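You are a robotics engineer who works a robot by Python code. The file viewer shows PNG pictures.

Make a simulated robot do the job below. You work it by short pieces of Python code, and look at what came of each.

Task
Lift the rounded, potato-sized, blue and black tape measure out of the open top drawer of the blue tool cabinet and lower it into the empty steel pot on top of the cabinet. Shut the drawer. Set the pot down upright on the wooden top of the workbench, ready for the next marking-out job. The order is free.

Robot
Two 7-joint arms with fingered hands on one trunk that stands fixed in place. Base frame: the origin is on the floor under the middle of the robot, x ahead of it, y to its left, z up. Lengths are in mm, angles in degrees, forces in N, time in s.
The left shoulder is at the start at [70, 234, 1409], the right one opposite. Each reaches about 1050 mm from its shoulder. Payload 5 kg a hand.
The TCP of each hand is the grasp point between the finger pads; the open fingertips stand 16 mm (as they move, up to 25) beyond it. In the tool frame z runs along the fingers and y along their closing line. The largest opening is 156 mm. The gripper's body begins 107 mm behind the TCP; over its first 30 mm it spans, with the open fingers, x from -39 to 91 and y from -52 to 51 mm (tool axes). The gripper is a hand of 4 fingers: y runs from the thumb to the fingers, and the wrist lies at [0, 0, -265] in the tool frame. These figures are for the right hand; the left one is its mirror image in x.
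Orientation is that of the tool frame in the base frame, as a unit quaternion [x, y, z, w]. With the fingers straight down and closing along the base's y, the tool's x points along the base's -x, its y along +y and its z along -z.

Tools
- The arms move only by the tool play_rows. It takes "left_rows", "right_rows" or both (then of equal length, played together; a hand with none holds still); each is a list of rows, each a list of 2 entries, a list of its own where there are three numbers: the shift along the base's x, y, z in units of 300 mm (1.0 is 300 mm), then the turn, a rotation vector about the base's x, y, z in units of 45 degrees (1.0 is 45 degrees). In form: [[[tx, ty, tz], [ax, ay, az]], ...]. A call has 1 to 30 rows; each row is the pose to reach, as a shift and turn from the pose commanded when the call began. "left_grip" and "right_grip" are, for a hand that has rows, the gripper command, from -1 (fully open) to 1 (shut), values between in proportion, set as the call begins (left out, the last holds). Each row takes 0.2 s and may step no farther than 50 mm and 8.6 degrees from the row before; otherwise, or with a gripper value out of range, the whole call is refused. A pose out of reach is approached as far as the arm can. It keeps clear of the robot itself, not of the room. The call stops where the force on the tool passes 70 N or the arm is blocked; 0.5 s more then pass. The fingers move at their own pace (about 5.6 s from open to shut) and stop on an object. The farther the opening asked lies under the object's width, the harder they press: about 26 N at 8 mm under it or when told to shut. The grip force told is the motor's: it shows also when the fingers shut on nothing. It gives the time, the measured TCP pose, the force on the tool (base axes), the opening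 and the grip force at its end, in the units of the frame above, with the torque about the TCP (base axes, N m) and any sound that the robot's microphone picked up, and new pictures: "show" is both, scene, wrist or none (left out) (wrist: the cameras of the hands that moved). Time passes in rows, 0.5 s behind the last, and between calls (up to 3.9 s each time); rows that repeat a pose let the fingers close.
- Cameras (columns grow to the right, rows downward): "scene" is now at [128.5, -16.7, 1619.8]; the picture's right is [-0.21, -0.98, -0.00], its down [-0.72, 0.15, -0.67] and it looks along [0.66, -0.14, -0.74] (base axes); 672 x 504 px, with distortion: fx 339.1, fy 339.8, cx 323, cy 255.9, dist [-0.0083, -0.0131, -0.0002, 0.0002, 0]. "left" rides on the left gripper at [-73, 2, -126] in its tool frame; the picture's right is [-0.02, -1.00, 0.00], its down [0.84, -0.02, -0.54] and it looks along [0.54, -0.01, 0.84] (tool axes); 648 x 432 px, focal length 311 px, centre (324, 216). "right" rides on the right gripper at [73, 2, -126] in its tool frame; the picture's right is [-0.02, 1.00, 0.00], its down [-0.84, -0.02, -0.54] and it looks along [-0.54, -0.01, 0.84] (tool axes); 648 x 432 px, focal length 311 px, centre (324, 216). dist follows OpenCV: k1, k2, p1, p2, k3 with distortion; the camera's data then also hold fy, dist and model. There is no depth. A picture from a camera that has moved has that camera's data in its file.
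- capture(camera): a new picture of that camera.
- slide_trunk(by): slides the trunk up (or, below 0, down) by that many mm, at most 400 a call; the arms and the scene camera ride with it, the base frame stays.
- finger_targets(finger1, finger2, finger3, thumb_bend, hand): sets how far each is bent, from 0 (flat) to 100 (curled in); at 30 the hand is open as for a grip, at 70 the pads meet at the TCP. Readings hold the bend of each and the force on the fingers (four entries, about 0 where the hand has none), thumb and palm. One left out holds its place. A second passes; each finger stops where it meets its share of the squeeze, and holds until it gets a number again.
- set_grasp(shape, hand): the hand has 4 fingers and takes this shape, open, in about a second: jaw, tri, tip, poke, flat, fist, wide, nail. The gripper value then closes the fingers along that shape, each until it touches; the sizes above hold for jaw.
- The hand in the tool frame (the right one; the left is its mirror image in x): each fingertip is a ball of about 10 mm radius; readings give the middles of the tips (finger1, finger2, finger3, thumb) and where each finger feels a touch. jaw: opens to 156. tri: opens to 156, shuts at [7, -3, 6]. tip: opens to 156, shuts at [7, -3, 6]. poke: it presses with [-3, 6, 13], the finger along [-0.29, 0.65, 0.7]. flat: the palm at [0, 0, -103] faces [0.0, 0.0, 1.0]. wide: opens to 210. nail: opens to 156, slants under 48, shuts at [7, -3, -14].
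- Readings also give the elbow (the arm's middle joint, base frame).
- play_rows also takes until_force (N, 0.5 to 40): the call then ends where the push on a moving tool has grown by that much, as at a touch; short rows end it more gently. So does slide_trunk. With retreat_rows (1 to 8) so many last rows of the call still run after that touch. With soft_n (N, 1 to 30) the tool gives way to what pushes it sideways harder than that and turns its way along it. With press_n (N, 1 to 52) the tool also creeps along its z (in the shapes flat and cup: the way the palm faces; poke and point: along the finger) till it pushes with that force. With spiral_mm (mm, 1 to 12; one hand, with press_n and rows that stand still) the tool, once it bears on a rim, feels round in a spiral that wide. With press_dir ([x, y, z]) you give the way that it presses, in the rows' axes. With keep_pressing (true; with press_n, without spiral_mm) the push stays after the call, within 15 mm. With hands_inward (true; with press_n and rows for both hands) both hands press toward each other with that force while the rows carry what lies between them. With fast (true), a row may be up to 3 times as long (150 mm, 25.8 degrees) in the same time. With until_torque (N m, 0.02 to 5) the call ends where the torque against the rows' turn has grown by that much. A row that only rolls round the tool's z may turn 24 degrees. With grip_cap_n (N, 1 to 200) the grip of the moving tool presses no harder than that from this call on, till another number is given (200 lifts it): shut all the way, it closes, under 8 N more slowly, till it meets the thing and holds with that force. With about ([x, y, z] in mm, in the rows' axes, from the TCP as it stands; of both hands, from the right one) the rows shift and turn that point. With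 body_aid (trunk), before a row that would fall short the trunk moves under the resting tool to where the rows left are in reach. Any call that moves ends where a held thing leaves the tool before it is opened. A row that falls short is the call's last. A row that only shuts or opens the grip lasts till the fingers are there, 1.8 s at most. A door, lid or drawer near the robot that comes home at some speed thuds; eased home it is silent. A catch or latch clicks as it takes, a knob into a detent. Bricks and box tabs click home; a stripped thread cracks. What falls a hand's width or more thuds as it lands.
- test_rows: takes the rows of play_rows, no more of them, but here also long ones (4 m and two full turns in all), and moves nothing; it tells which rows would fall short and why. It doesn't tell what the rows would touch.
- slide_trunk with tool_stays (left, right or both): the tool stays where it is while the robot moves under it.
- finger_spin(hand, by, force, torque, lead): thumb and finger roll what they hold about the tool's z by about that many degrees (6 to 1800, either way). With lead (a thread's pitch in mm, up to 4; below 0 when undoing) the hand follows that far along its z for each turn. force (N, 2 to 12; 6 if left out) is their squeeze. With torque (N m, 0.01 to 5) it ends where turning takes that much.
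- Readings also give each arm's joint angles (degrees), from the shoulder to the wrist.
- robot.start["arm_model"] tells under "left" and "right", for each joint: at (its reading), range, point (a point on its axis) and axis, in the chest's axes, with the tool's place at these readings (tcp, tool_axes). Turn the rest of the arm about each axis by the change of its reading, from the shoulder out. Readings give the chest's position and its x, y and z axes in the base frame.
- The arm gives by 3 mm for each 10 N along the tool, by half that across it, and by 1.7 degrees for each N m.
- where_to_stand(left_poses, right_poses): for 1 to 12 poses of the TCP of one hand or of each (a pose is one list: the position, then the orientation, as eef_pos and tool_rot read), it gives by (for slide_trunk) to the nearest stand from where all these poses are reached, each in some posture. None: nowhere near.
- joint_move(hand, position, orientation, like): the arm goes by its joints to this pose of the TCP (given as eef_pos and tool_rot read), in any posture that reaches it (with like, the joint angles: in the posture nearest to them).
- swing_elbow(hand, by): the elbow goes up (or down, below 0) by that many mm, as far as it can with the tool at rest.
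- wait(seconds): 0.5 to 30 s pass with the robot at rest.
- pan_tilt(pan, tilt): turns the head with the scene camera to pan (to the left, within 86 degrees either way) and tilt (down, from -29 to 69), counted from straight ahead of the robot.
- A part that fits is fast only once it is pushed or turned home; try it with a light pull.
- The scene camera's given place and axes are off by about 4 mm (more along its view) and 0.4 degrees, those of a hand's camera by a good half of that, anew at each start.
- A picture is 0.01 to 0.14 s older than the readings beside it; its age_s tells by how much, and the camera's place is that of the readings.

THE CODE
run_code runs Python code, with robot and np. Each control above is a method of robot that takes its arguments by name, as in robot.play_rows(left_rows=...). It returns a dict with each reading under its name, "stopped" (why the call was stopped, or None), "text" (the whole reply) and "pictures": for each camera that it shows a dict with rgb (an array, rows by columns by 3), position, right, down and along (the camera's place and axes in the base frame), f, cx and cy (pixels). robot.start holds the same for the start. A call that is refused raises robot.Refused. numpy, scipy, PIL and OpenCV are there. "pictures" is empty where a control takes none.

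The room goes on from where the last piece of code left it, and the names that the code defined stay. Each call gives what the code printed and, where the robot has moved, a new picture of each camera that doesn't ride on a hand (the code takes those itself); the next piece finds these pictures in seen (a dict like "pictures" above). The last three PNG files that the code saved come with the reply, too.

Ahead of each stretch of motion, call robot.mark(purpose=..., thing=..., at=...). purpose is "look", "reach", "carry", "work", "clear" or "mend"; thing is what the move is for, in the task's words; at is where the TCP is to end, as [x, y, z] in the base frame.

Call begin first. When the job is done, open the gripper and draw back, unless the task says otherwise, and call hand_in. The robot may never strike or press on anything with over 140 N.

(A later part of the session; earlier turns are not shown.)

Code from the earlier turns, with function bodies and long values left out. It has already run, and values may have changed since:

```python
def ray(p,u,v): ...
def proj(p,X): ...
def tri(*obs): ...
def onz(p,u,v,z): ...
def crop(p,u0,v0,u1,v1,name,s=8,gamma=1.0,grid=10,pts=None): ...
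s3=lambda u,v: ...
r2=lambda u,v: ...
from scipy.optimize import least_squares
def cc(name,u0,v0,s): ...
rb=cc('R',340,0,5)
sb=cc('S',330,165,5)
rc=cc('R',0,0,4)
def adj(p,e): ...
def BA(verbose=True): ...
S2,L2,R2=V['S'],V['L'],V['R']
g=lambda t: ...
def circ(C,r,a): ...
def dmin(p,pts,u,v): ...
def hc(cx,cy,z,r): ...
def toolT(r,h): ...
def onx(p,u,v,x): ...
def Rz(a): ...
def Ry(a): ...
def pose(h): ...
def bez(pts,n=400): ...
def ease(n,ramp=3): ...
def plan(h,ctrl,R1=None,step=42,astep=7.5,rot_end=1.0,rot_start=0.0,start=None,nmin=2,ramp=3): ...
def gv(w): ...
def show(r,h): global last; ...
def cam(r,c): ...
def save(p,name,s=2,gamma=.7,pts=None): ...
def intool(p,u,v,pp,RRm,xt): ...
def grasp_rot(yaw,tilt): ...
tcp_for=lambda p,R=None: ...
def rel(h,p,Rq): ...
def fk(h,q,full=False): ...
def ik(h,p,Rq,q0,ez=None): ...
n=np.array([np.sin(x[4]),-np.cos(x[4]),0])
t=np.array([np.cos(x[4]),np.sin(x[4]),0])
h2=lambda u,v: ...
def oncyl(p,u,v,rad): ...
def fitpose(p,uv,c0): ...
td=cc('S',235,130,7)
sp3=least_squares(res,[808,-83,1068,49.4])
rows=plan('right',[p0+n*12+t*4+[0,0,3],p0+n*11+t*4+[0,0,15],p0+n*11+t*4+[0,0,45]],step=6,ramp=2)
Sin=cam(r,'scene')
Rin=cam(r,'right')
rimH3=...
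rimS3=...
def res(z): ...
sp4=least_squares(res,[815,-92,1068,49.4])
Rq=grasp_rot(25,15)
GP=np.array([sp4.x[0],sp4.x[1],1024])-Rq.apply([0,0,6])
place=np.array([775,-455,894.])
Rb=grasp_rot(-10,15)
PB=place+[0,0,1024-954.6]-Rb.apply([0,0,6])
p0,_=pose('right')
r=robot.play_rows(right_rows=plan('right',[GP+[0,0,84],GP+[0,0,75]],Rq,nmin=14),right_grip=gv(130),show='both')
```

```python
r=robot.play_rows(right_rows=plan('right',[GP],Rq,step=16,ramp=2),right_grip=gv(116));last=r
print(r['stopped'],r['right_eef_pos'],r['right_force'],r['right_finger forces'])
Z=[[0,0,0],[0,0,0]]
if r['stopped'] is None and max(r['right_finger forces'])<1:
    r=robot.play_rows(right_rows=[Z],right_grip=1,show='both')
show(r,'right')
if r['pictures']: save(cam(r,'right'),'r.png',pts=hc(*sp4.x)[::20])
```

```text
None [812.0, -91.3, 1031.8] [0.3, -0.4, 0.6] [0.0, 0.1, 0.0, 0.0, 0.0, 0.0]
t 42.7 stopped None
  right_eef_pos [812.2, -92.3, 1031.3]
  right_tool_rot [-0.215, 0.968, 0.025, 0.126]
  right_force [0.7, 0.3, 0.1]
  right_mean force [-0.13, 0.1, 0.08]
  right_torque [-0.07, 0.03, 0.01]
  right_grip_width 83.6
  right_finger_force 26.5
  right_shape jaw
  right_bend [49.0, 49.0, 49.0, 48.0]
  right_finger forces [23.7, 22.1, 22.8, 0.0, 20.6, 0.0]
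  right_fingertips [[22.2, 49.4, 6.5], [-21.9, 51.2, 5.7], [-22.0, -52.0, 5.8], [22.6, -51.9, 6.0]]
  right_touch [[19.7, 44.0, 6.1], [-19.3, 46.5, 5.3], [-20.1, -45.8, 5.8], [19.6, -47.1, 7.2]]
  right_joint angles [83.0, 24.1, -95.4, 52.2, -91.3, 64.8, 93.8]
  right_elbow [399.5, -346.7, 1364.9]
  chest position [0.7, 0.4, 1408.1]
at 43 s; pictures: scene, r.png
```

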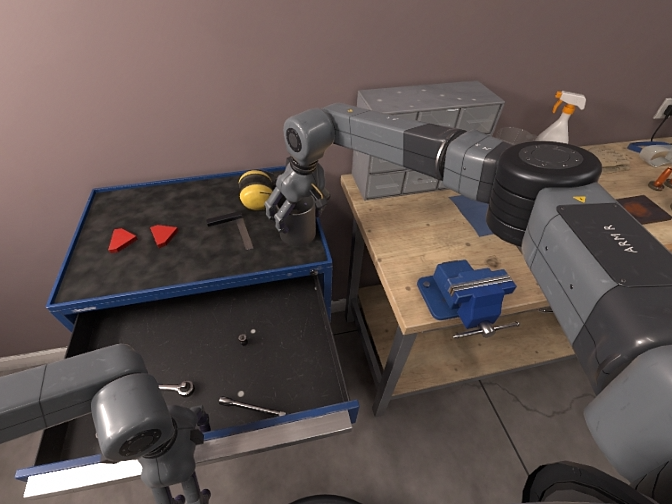

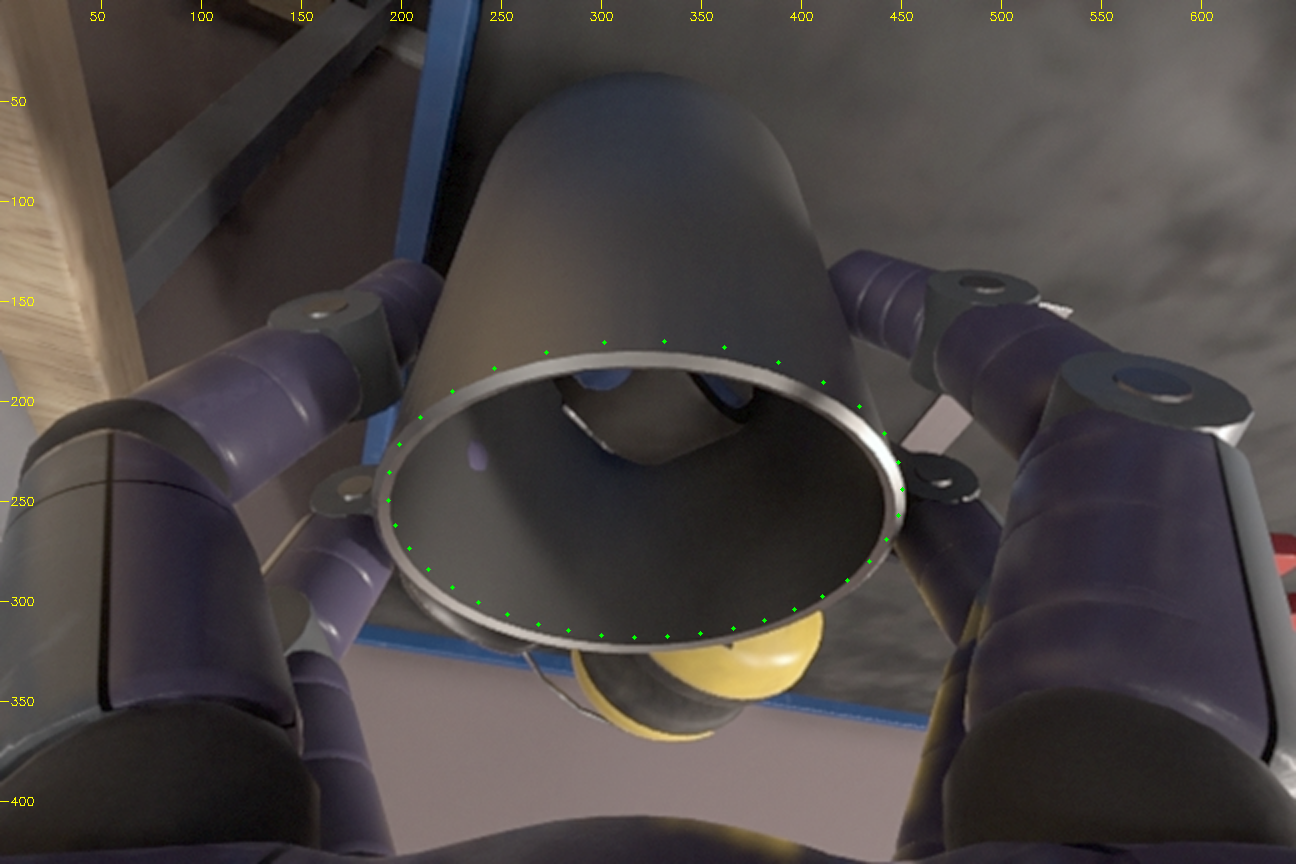

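```python
p0,R0=pose('right')
Rb=Rz(-22)*R0
PB=np.array([778,-455,969.])
robot.mark(purpose="carry",thing="steel pot",at=PB.tolist())
rows=plan('right',[p0+[0,0,75],p0+[-10,-30,95],PB+[0,20,150],PB+[0,0,90],PB+[0,0,16]],Rb,step=32,ramp=4,rot_start=.1,rot_end=.9)
print([(np.array(q[0])*300+p0).round(0).tolist() for q in rows])
r=robot.play_rows(right_rows=rows,show='both');show(r,'right')
Rov=cam(r,'right');Sov=cam(r,'scene')
pp,RRm=toolT(r,'right');cen=pp+RRm@[0,0,6]
mp2=np.r_[hc(cen[0],cen[1],cen[2]+46,49.7)[::20],hc(cen[0],cen[1],cen[2]-68,49)[::20]]
save(Rov,'r.png',pts=mp2)
crop(Sov,370,130,500,280,'a.png',s=7,gamma=.7,pts=mp2[::2])
```

```text
[[812.0, -92.0, 1037.0], [812.0, -93.0, 1049.0], [811.0, -100.0, 1068.0], [808.0, -120.0, 1087.0], [805.0, -148.0, 1098.0], [801.0, -178.0, 1103.0], [798.0, -208.0, 1105.0], [796.0, -238.0, 1105.0], [793.0, -268.0, 1104.0], [790.0, -298.0, 1101.0], [788.0, -327.0, 1096.0], [785.0, -357.0, 1089.0], [783.0, -385.0, 1079.0], [781.0, -412.0, 1066.0], [779.0, -435.0, 1047.0], [778.0, -450.0, 1023.0], [778.0, -454.0, 1003.0], [778.0, -455.0, 990.0], [778.0, -455.0, 985.0]]
t 47.6 stopped None
  right_eef_pos [777.1, -454.1, 983.5]
  right_tool_rot [-0.029, 0.991, 0.003, 0.13]
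  right_force [0.6, 0.4, -3.5]
  right_torque [-0.03, 0.0, -0.02]
  right_grip_width 83.4
  right_finger_force 25.9
  right_shape jaw
  right_bend [49.0, 49.0, 49.0, 48.0]
  right_finger forces [23.8, 22.7, 23.7, 0.0, 21.5, 0.0]
  right_fingertips [[22.2, 49.4, 6.5], [-21.9, 51.2, 5.7], [-22.7, -50.9, 6.0], [22.3, -52.0, 5.5]]
  right_touch [[19.8, 44.0, 7.2], [-18.3, 45.7, 5.2], [-19.8, -45.8, 6.7], [19.2, -46.3, 6.6]]
  right_joint angles [77.9, 52.8, -95.3, 53.2, -86.1, 58.8, 86.7]
  right_elbow [301.1, -494.4, 1355.9]
  chest position [2.2, -1.1, 1409.8]
at 48 s; pictures: scene, r.png, a.png
```

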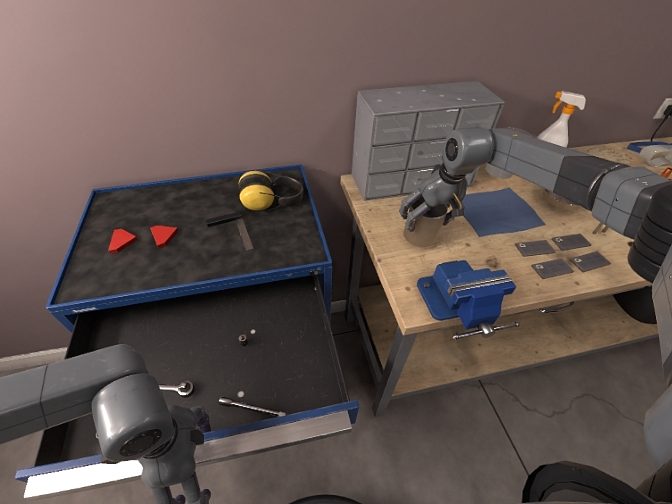

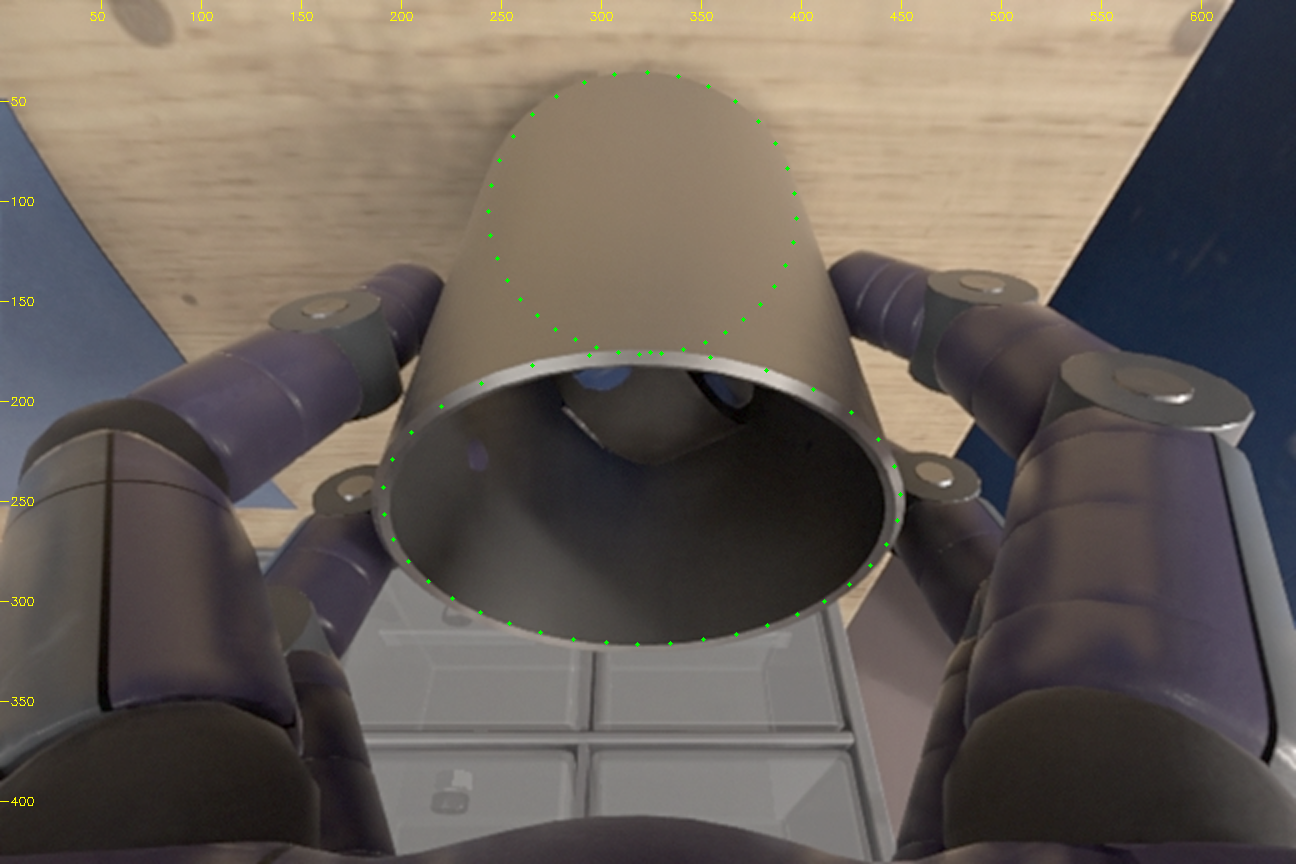

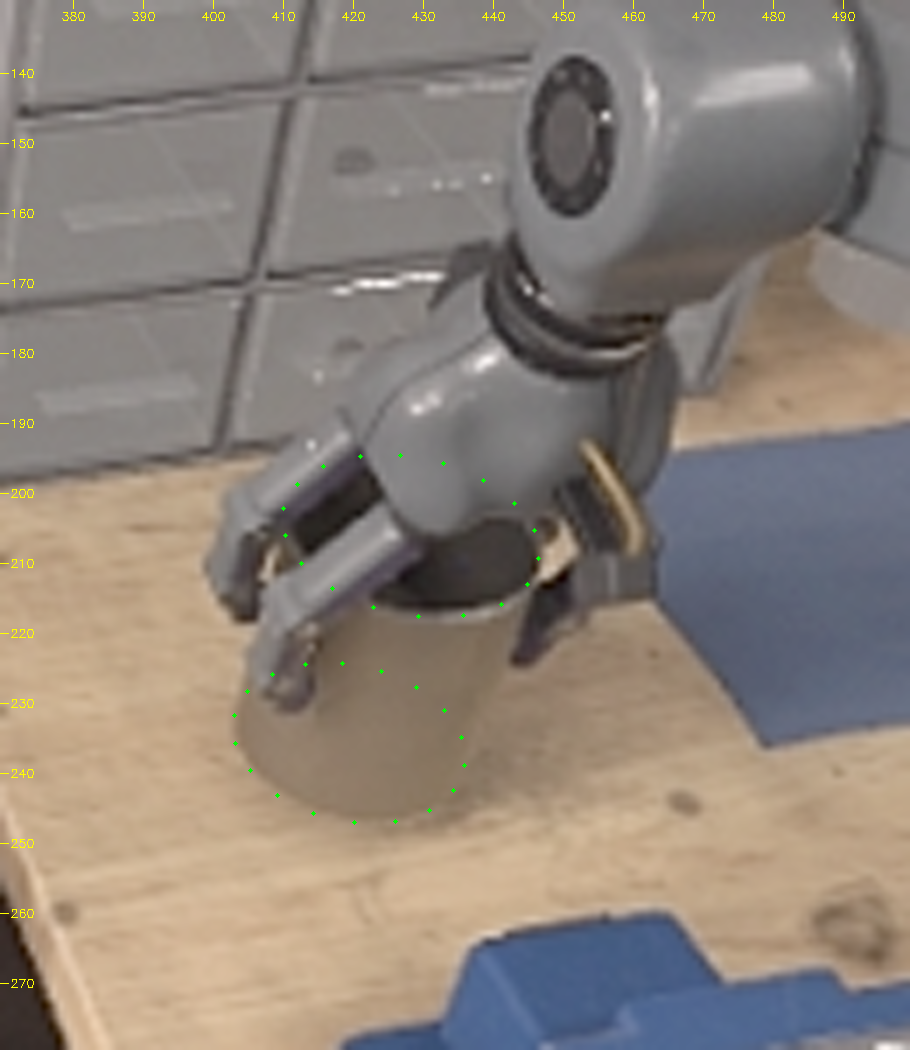

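```python
rows=[[[0,0,-d/300],[0,0,0]] for d in (3,7,10,12,14,16,18,20,22,24)]
r=robot.play_rows(right_rows=rows,until_force=4,show='wrist');show(r,'right')
```

```text
t 49.7 stopped stopped in row 8 (right hand): the force on the tool changed by as much as was asked; the commanded pose now lies on the row's line, as far along as the tool got
  right_eef_pos [776.5, -454.6, 970.0]
  right_tool_rot [-0.029, 0.991, 0.001, 0.129]
  right_force [0.2, -0.1, -1.4]
  right_torque [-0.09, 0.06, 0.02]
  right_grip_width 83.3
  right_finger_force 26.4
  right_shape jaw
  right_bend [49.0, 49.0, 49.0, 48.0]
  right_finger forces [23.9, 23.1, 24.0, 0.0, 22.2, 0.1]
  right_fingertips [[22.2, 49.4, 6.5], [-21.9, 51.2, 5.7], [-22.7, -50.9, 6.0], [22.3, -52.0, 5.5]]
  right_touch [[20.2, 44.0, 5.9], [-19.0, 46.8, 4.6], [-19.5, -45.2, 5.9], [18.9, -47.2, 7.0]]
  right_joint angles [76.7, 51.9, -95.2, 51.8, -86.0, 57.8, 86.1]
  right_elbow [305.6, -490.8, 1351.3]
  chest position [1.8, -0.7, 1409.8]
at 50 s; pictures: scene
```

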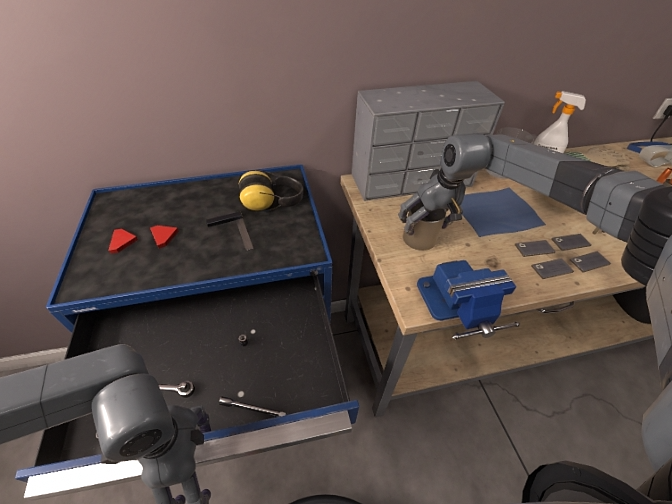

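```python
away=np.array([690,-455,1160.])
robot.mark(purpose="clear",thing="steel pot",at=away.tolist())
r=robot.play_rows(right_rows=[Z],right_grip=gv(122));last=r
print(r['stopped'],r['right_grip_width'],r['right_finger forces'],[l for l in r['text'].split('\n') if 'sound' in l or 'hear' in l])
if r['right_grip_width']>110 and max(r['right_finger forces'])<1:
    p0,_=pose('right')
    r=robot.play_rows(right_rows=plan('right',[p0+[0,0,110],p0+[0,0,160],away],step=28),right_grip=-1,show='both');show(r,'right')
    save(cam(r,'right'),'r.png',pts=hc(778,-454.5,1008,49.7)[::20])
```

```text
None 121.7 [0.0, 0.1, 0.0, 0.0, 0.0, 0.0] []
t 54.1 stopped None
  right_eef_pos [690.5, -453.8, 1160.9]
  right_tool_rot [-0.028, 0.991, 0.004, 0.128]
  right_force [-0.2, -0.4, -1.3]
  right_torque [0.02, -0.01, 0.02]
  right_grip_width 155.8
  right_finger_force 0.0
  right_shape jaw
  right_bend [30.0, 30.0, 30.0, 30.0]
  right_finger forces [0.1, 0.1, 0.0, 0.0, 0.1, 0.0]
  right_fingertips [[21.9, 87.7, 6.0], [-22.1, 88.0, 7.3], [-21.9, -87.7, 5.6], [22.3, -87.4, 6.2]]
  right_joint angles [91.1, 71.8, -90.3, 80.7, -91.3, 76.2, 95.8]
  right_elbow [212.2, -559.3, 1413.8]
  chest position [1.7, -0.8, 1409.9]
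at 54 s; pictures: scene, r.png
```

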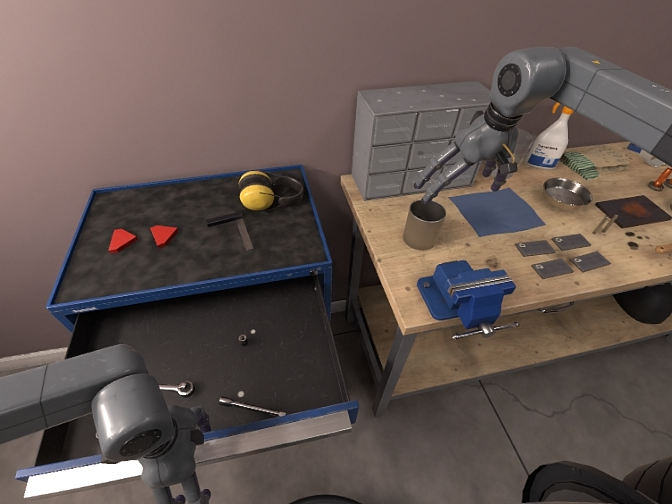

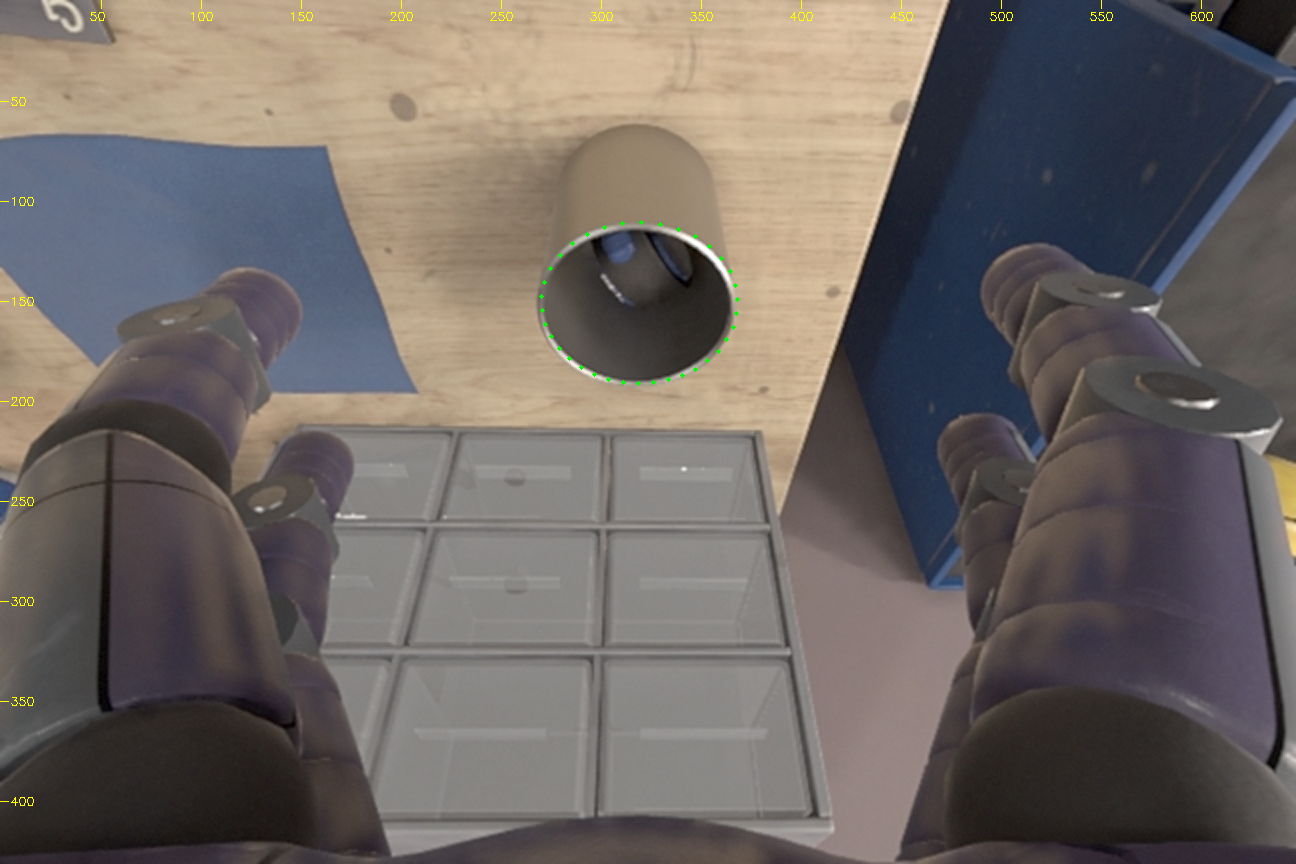

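```python
def ony(p,u,v,y):
    o,d=ray(p,u,v);return (o+d*(y-o[1])/d[1]).round(1)
print('other handles',[ony(*g(rb(*a)),-112.3) for a in [(444,528),(391,479),(347,440),(272,383)]])
p0,R0=pose('left');print(p0,last['left_fingertips'])
nt=np.array([0,54.2,6.]);tip0=p0+R0.apply(nt);print(tip0)
steps=[8,12,10,6,6,9,13,17,20]+[20]*9+[18,15,12,9,6,3]
xs=tip0[0]+np.cumsum(steps);print(xs[-1],len(xs))
rows=[]
for i,xx in enumerate(xs):
    u=np.clip((xx-295)/(570-295),0,1);ang=50*(u*u*(3-2*u)*.5+u*.5)
    tip=np.array([xx,tip0[1],tip0[2]+(910-tip0[2])*min(1,(i+1)/3)])
    Rk=Ry(-ang)*R0;rows.append(rel('left',tip-Rk.apply(nt),Rk))
print(robot.test_rows(left_rows=rows+[rel('left',tip+[50,0,0]-Rk.apply(nt),Rk)])['text'])
```

```text
other handles [array([ 649.2, -112.3,  676.9]), array([ 647.9, -112.3,  570.5]), array([ 647.6, -112.3,  462.6]), array([ 652.9, -112.3,  220. ])]
[310.4 191.  903.1] [[-22.6, 54.1, 5.9], [22.1, 54.4, 6.2], [21.9, -55.3, 6.1], [-22.0, -55.7, 5.9]]
[256.19177254 191.14490313 897.17656529]
600.1917725399894 24
every row is in reach
left fingertips at the last pose, as now bent (base frame): [[650.0, 212.0, 910.0], [650.0, 168.0, 910.0], [720.0, 168.0, 994.0], [720.0, 212.0, 994.0]]
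at 54 s; pictures: scene
```

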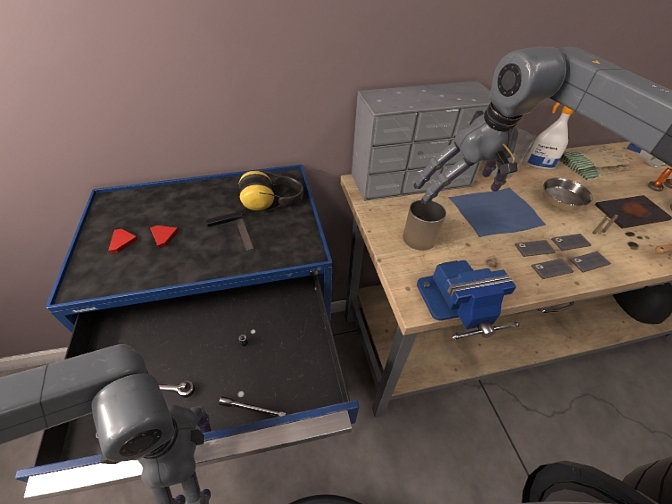

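```python
robot.mark(purpose="work",thing="top drawer",at=(np.array([638,191,910])-Rk.apply(nt)).round(0).tolist())
r=robot.play_rows(left_rows=rows,show='both');show(r,'left');print([l for l in r['text'].split('\n') if not l.startswith(('left','right'))])
pp,RRm=toolT(r,'left');print((np.array(r['left_fingertips'])@RRm.T+pp).round(1))
save(cam(r,'left'),'l.png')
```

```text
t 60.4 stopped None
  left_eef_pos [629.8, 189.8, 956.2]
  left_tool_rot [-0.64, 0.642, -0.298, 0.3]
  left_force [-0.7, -0.6, -0.4]
  left_torque [-0.01, 0.05, 0.04]
  left_grip_width 89.7
  left_finger_force 0.1
  left_shape jaw
  left_bend [47.0, 47.0, 47.0, 47.0]
  left_finger forces [0.5, 0.2, 0.1, 0.1, 0.0, 0.0]
  left_fingertips [[-21.8, 54.4, 7.0], [22.1, 54.4, 6.2], [21.9, -55.3, 6.1], [-22.0, -55.7, 5.9]]
  left_touch [[-21.6, 48.6, 14.6], [22.2, 48.1, 13.4], None, None]
  left_joint angles [108.2, 36.3, -145.5, 116.4, -163.7, 53.5, 122.9]
  left_elbow [358.8, 423.5, 1476.2]
  chest position [-0.1, 0.7, 1408.6]
['time_s: 60.4', 'trunk travel left (down, up): [-795.0, 145.0]', 'chest position: [-0.1, 0.7, 1408.6]', 'chest axes: [[1.0, -0.0001, -0.0002], [0.0001, 1.0, 0.0001], [0.0002, -0.0001, 1.0]]', 'head pan, tilt: [-11.9, 47.6]']
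[[600.2 211.8 910.1]
 [599.6 167.9 910.5]
 [670.  167.7 994.6]
 [670.1 211.6 995.2]]
at 60 s; pictures: scene, l.png
```

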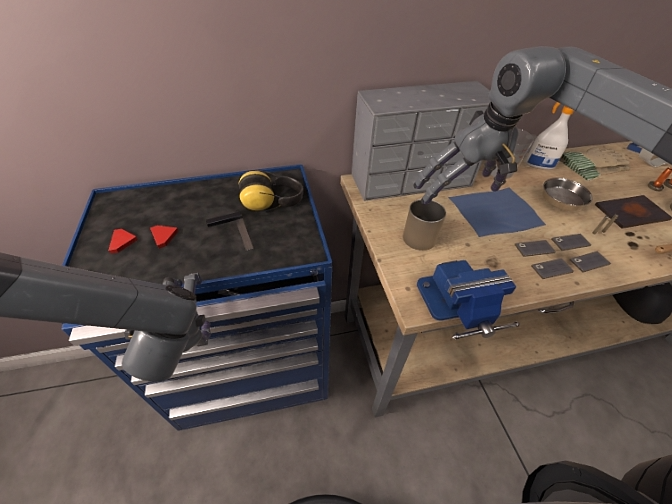

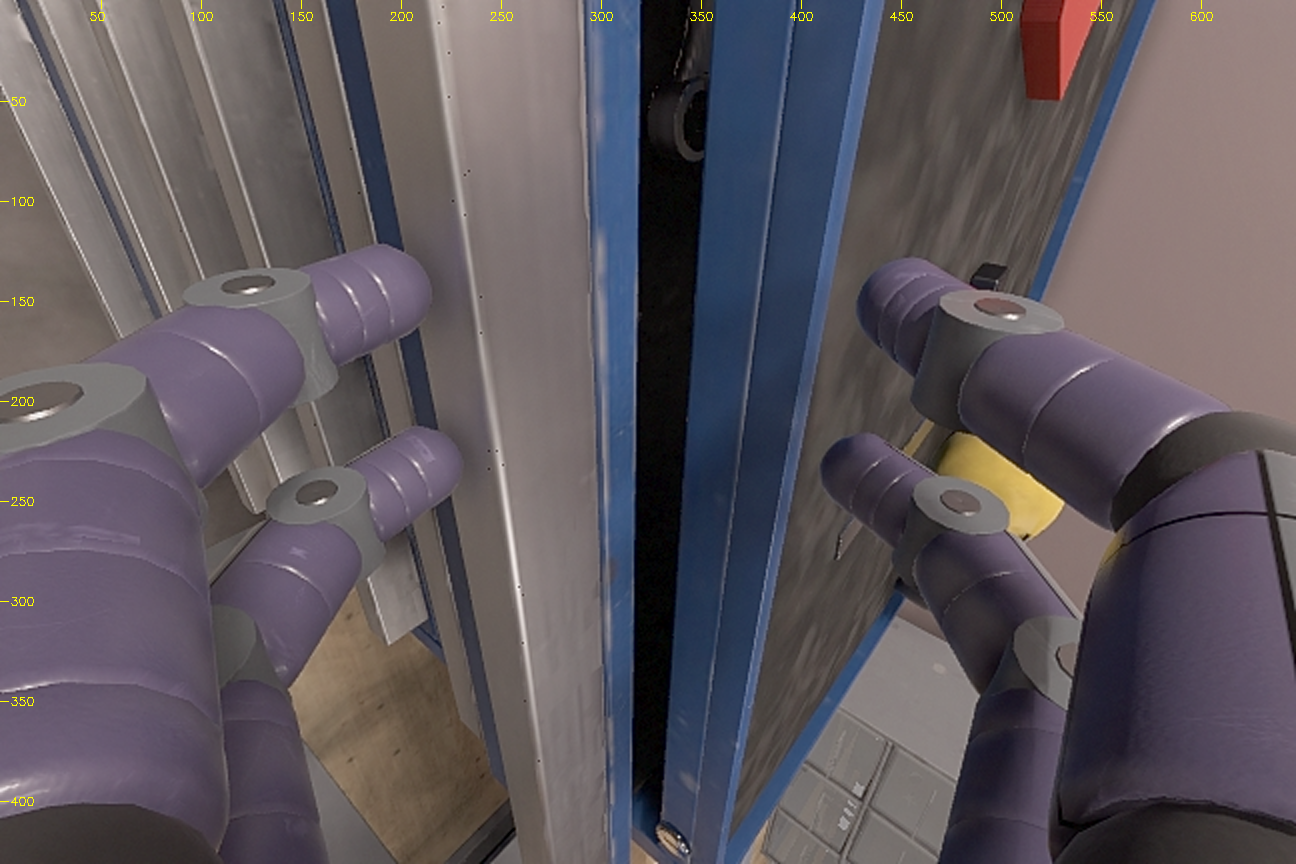

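```python
rows=[[[d/300,0,0],[0,0,0]] for d in (4,9,14,19,24,28,31,34,36,38,40,42,44,46,48)]
tr=robot.test_rows(left_rows=rows)['text'];print(tr)
if tr.startswith('every row'):
    r=robot.play_rows(left_rows=rows,until_force=9,show='both');show(r,'left');print([l for l in r['text'].split('\n') if not l.startswith(('left','right'))])
    pp,RRm=toolT(r,'left');print((np.array(r['left_fingertips'])@RRm.T+pp).round(1))
    save(cam(r,'left'),'l.png')
```

```text
every row is in reach
left fingertips at the last pose, as now bent (base frame): [[649.0, 212.0, 910.0], [648.0, 168.0, 910.0], [718.0, 168.0, 994.0], [718.0, 212.0, 994.0]]
t 64.1 stopped stopped in row 15 (left hand): the force on the tool changed by as much as was asked; the commanded pose now lies on the row's line, as far along as the tool got
  left_eef_pos [669.6, 189.4, 955.1]
  left_tool_rot [-0.642, 0.644, -0.294, 0.295]
  left_force [-3.1, -0.2, -0.6]
  left_torque [-0.02, 0.15, -0.01]
  left_grip_width 89.3
  left_finger_force 0.2
  left_shape jaw
  left_bend [47.0, 47.0, 47.0, 47.0]
  left_finger forces [1.5, 1.6, 0.0, 0.0, 0.0, 0.1]
  left_fingertips [[-21.9, 55.4, 6.3], [22.4, 54.4, 5.8], [21.9, -55.3, 6.1], [-22.0, -55.7, 5.9]]
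  left_touch [[-21.4, 49.4, 11.8], [22.0, 49.0, 11.5], None, None]
  left_joint angles [93.1, 48.9, -125.3, 109.7, -160.9, 50.5, 100.4]
  left_elbow [320.3, 481.4, 1405.3]
  chest position [0.8, -0.1, 1409.8]
['time_s: 64.1', 'trunk travel left (down, up): [-796.0, 144.0]', 'chest position: [0.8, -0.1, 1409.8]', 'chest axes: [[1.0, -0.0001, 0.0002], [0.0001, 1.0, 0.0], [-0.0002, 0.0, 1.0]]', 'head pan, tilt: [-11.9, 47.6]', 'heard: click', "stopped in row 15 (left hand): the force on the tool changed by as much as was asked; the commanded pose now lies on the row's line, as far along as the tool got"]
[[638.2 211.5 909.1]
 [638.4 167.2 910.1]
 [710.3 167.3 992.9]
 [710.5 211.2 993.5]]
at 64 s; pictures: scene, l.png
```

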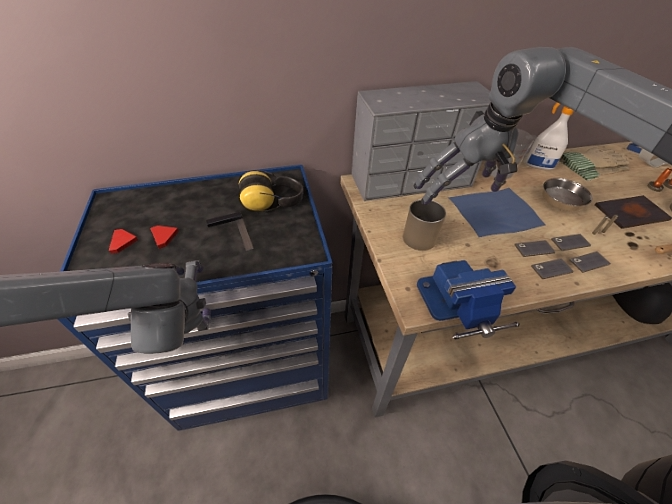

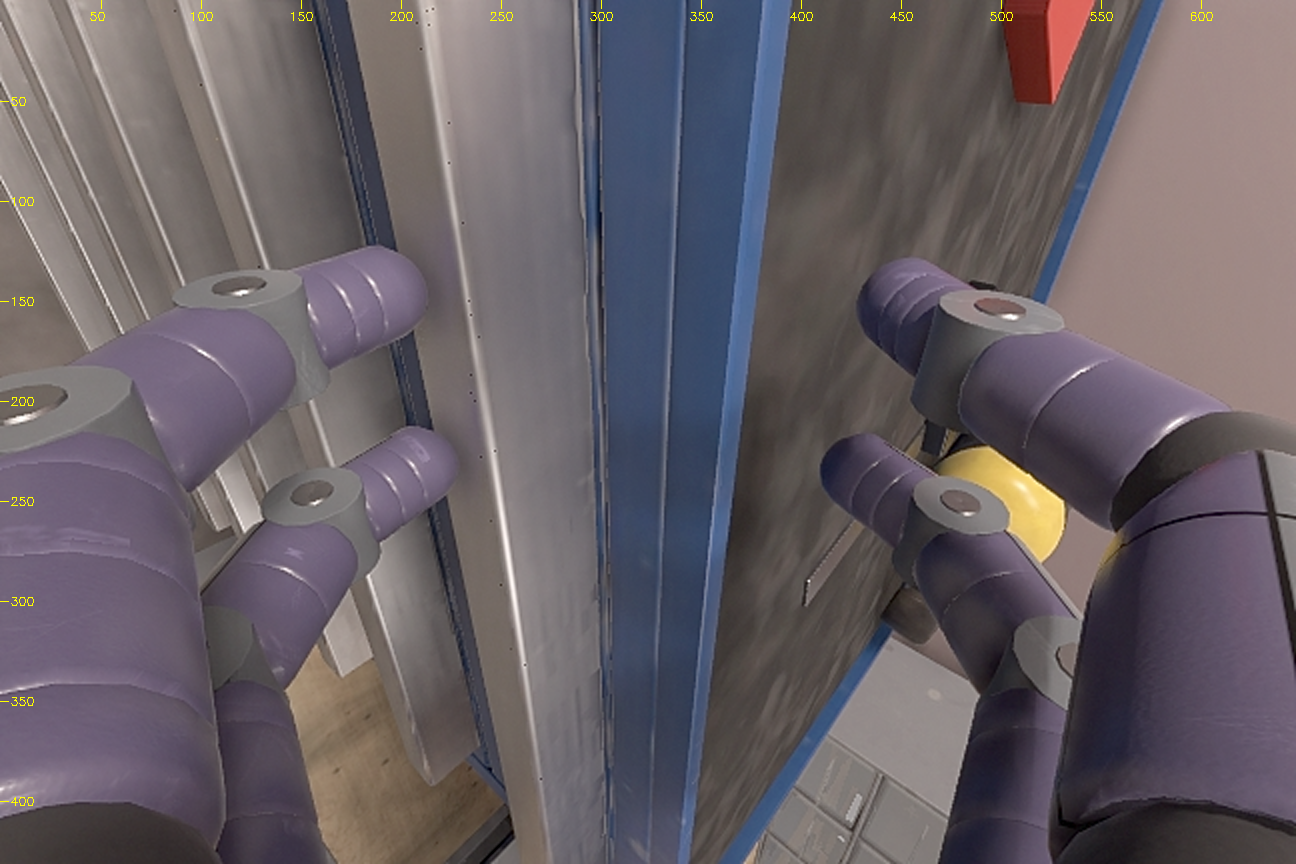

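```python
p0,R0=pose('left');end=np.array([540,215,1100.])
robot.mark(purpose="clear",thing="top drawer",at=end.tolist())
rows=plan('left',[p0+[-60,0,25],end],Ry(40)*R0,step=30)
tr=robot.test_rows(left_rows=rows)['text'];print(tr)
if tr.startswith('every row'):
    r=robot.play_rows(left_rows=rows,left_grip=-1,show='both');show(r,'left')
    Sf=cam(r,'scene');save(Sf,'s.png',s=2,pts=[[648,-112.3,923],[648,475,923]]);save(cam(r,'left'),'l.png',pts=[[648,y,923] for y in range(-110,300,40)])
    save(cam(robot.capture(camera='right'),'right'),'r.png')
```

```text
every row is in reach
left fingertips at the last pose, as now bent (base frame): [[489.0, 238.0, 1085.0], [489.0, 194.0, 1085.0], [597.0, 194.0, 1104.0], [597.0, 238.0, 1104.0]]
t 66.6 stopped None
  left_eef_pos [542.3, 216.5, 1101.1]
  left_tool_rot [-0.704, 0.705, -0.063, 0.06]
  left_force [0.1, 0.3, -0.2]
  left_torque [0.0, -0.03, -0.02]
  left_grip_width 155.6
  left_finger_force 0.1
  left_shape jaw
  left_bend [30.0, 30.0, 30.0, 30.0]
  left_finger forces [0.0, 0.0, 0.0, 0.0, 0.0, 0.1]
  left_fingertips [[-21.1, 87.8, 5.9], [22.2, 88.1, 6.5], [21.8, -87.9, 6.0], [-22.1, -87.8, 7.5]]
  left_joint angles [114.1, 64.3, -122.3, 114.4, -92.4, 69.5, 48.8]
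  left_elbow [239.1, 538.4, 1465.7]
  chest position [1.1, 0.0, 1410.3]
at 67 s; pictures: scene, s.png, l.png, r.png
```

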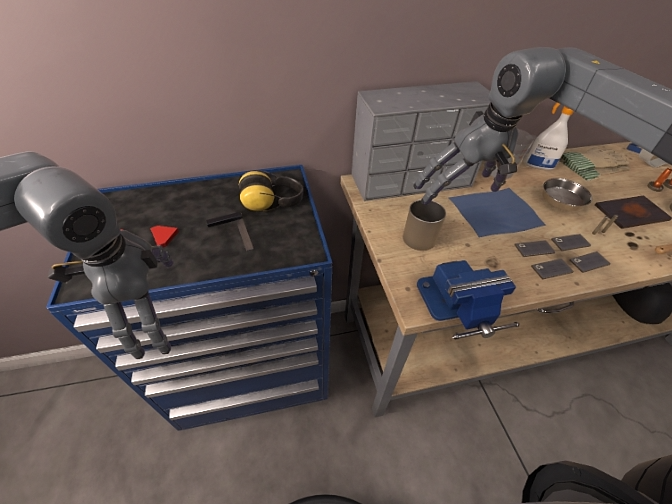

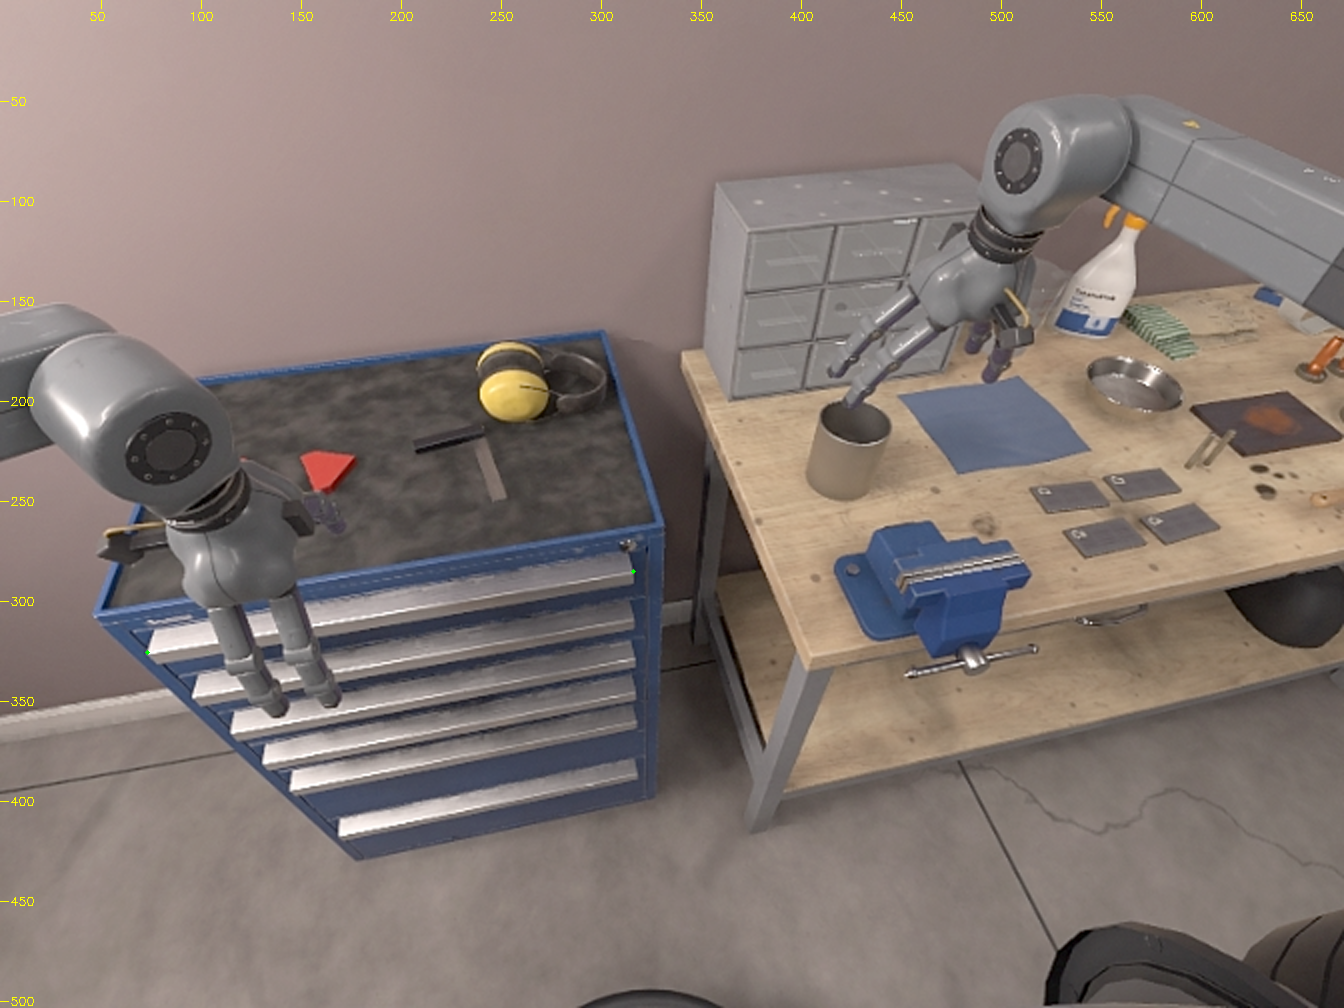

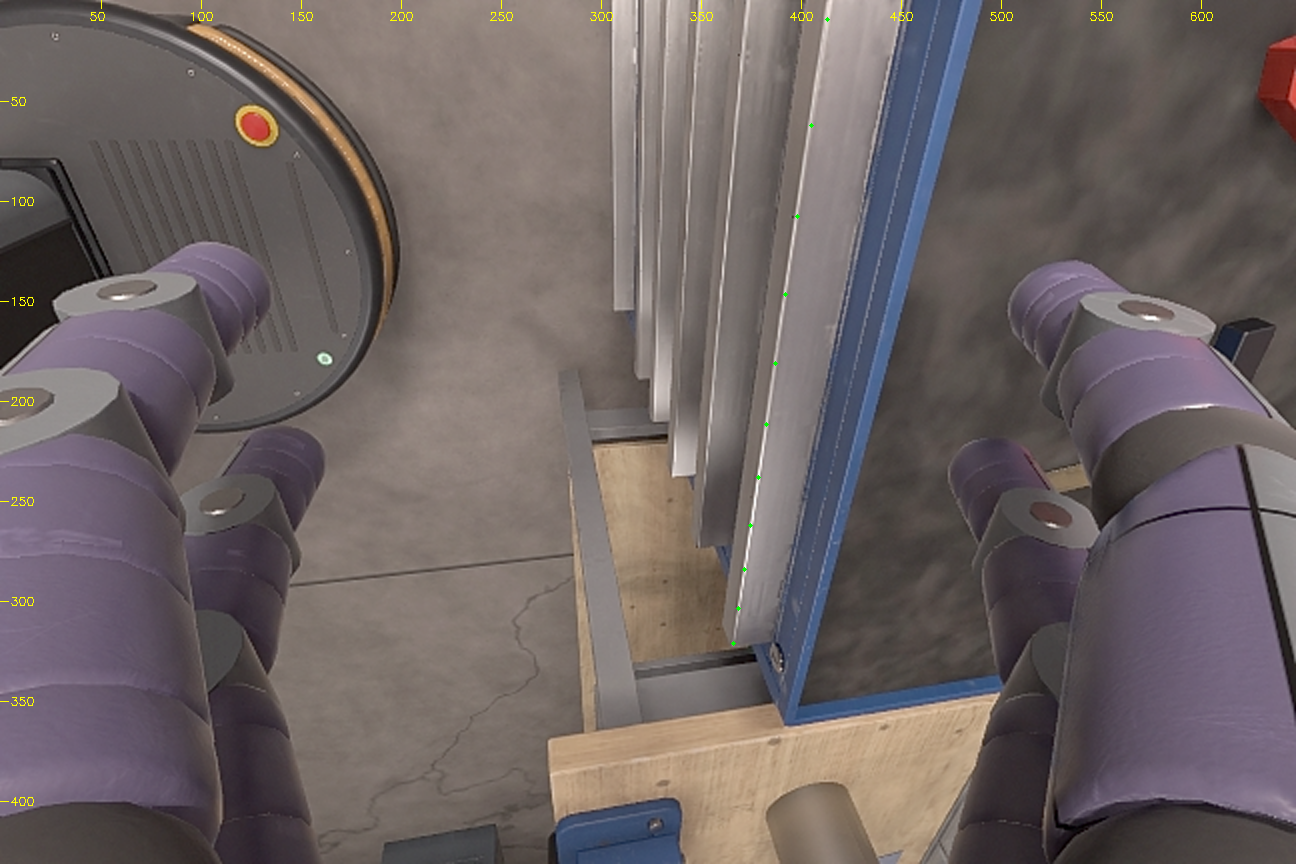

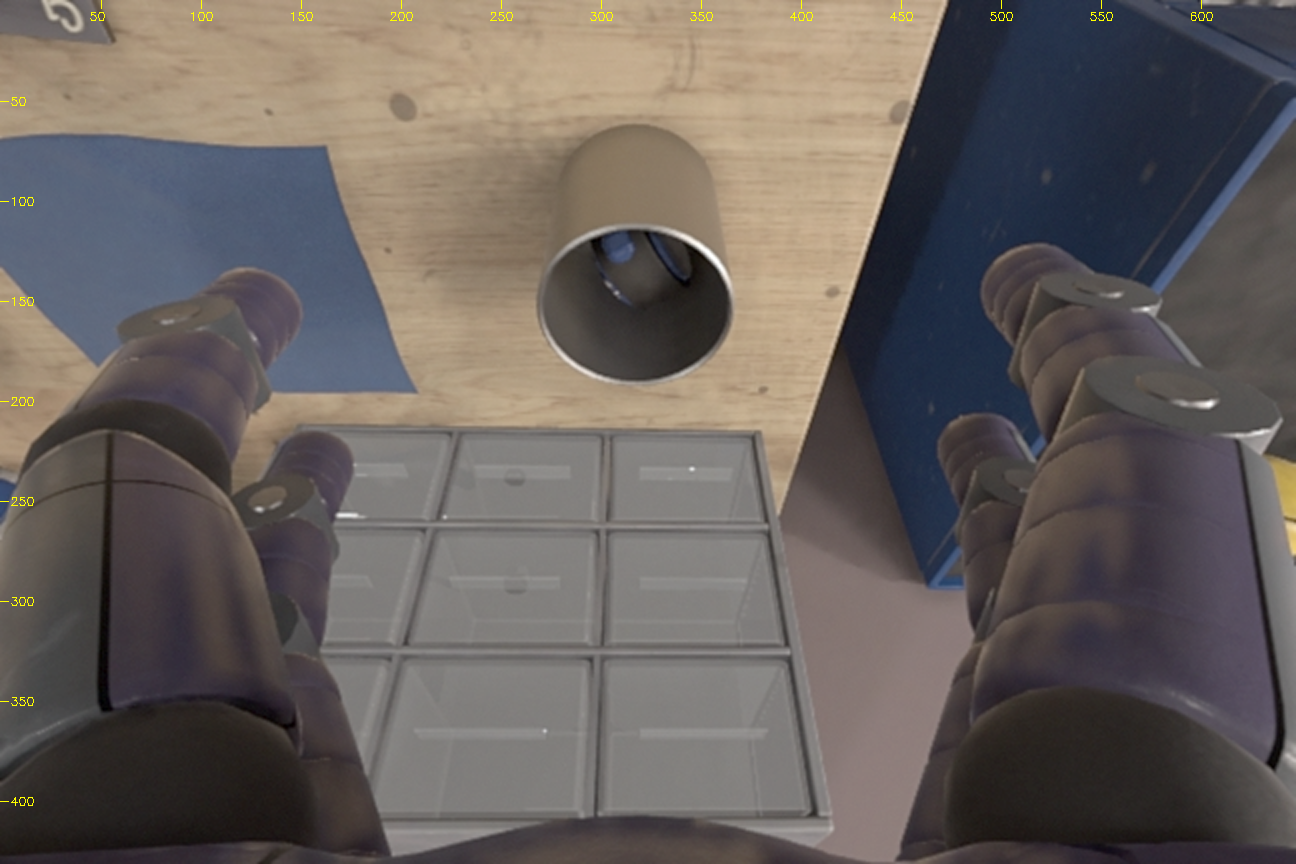

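Request:
hand_in()

```text
Handed in.
```

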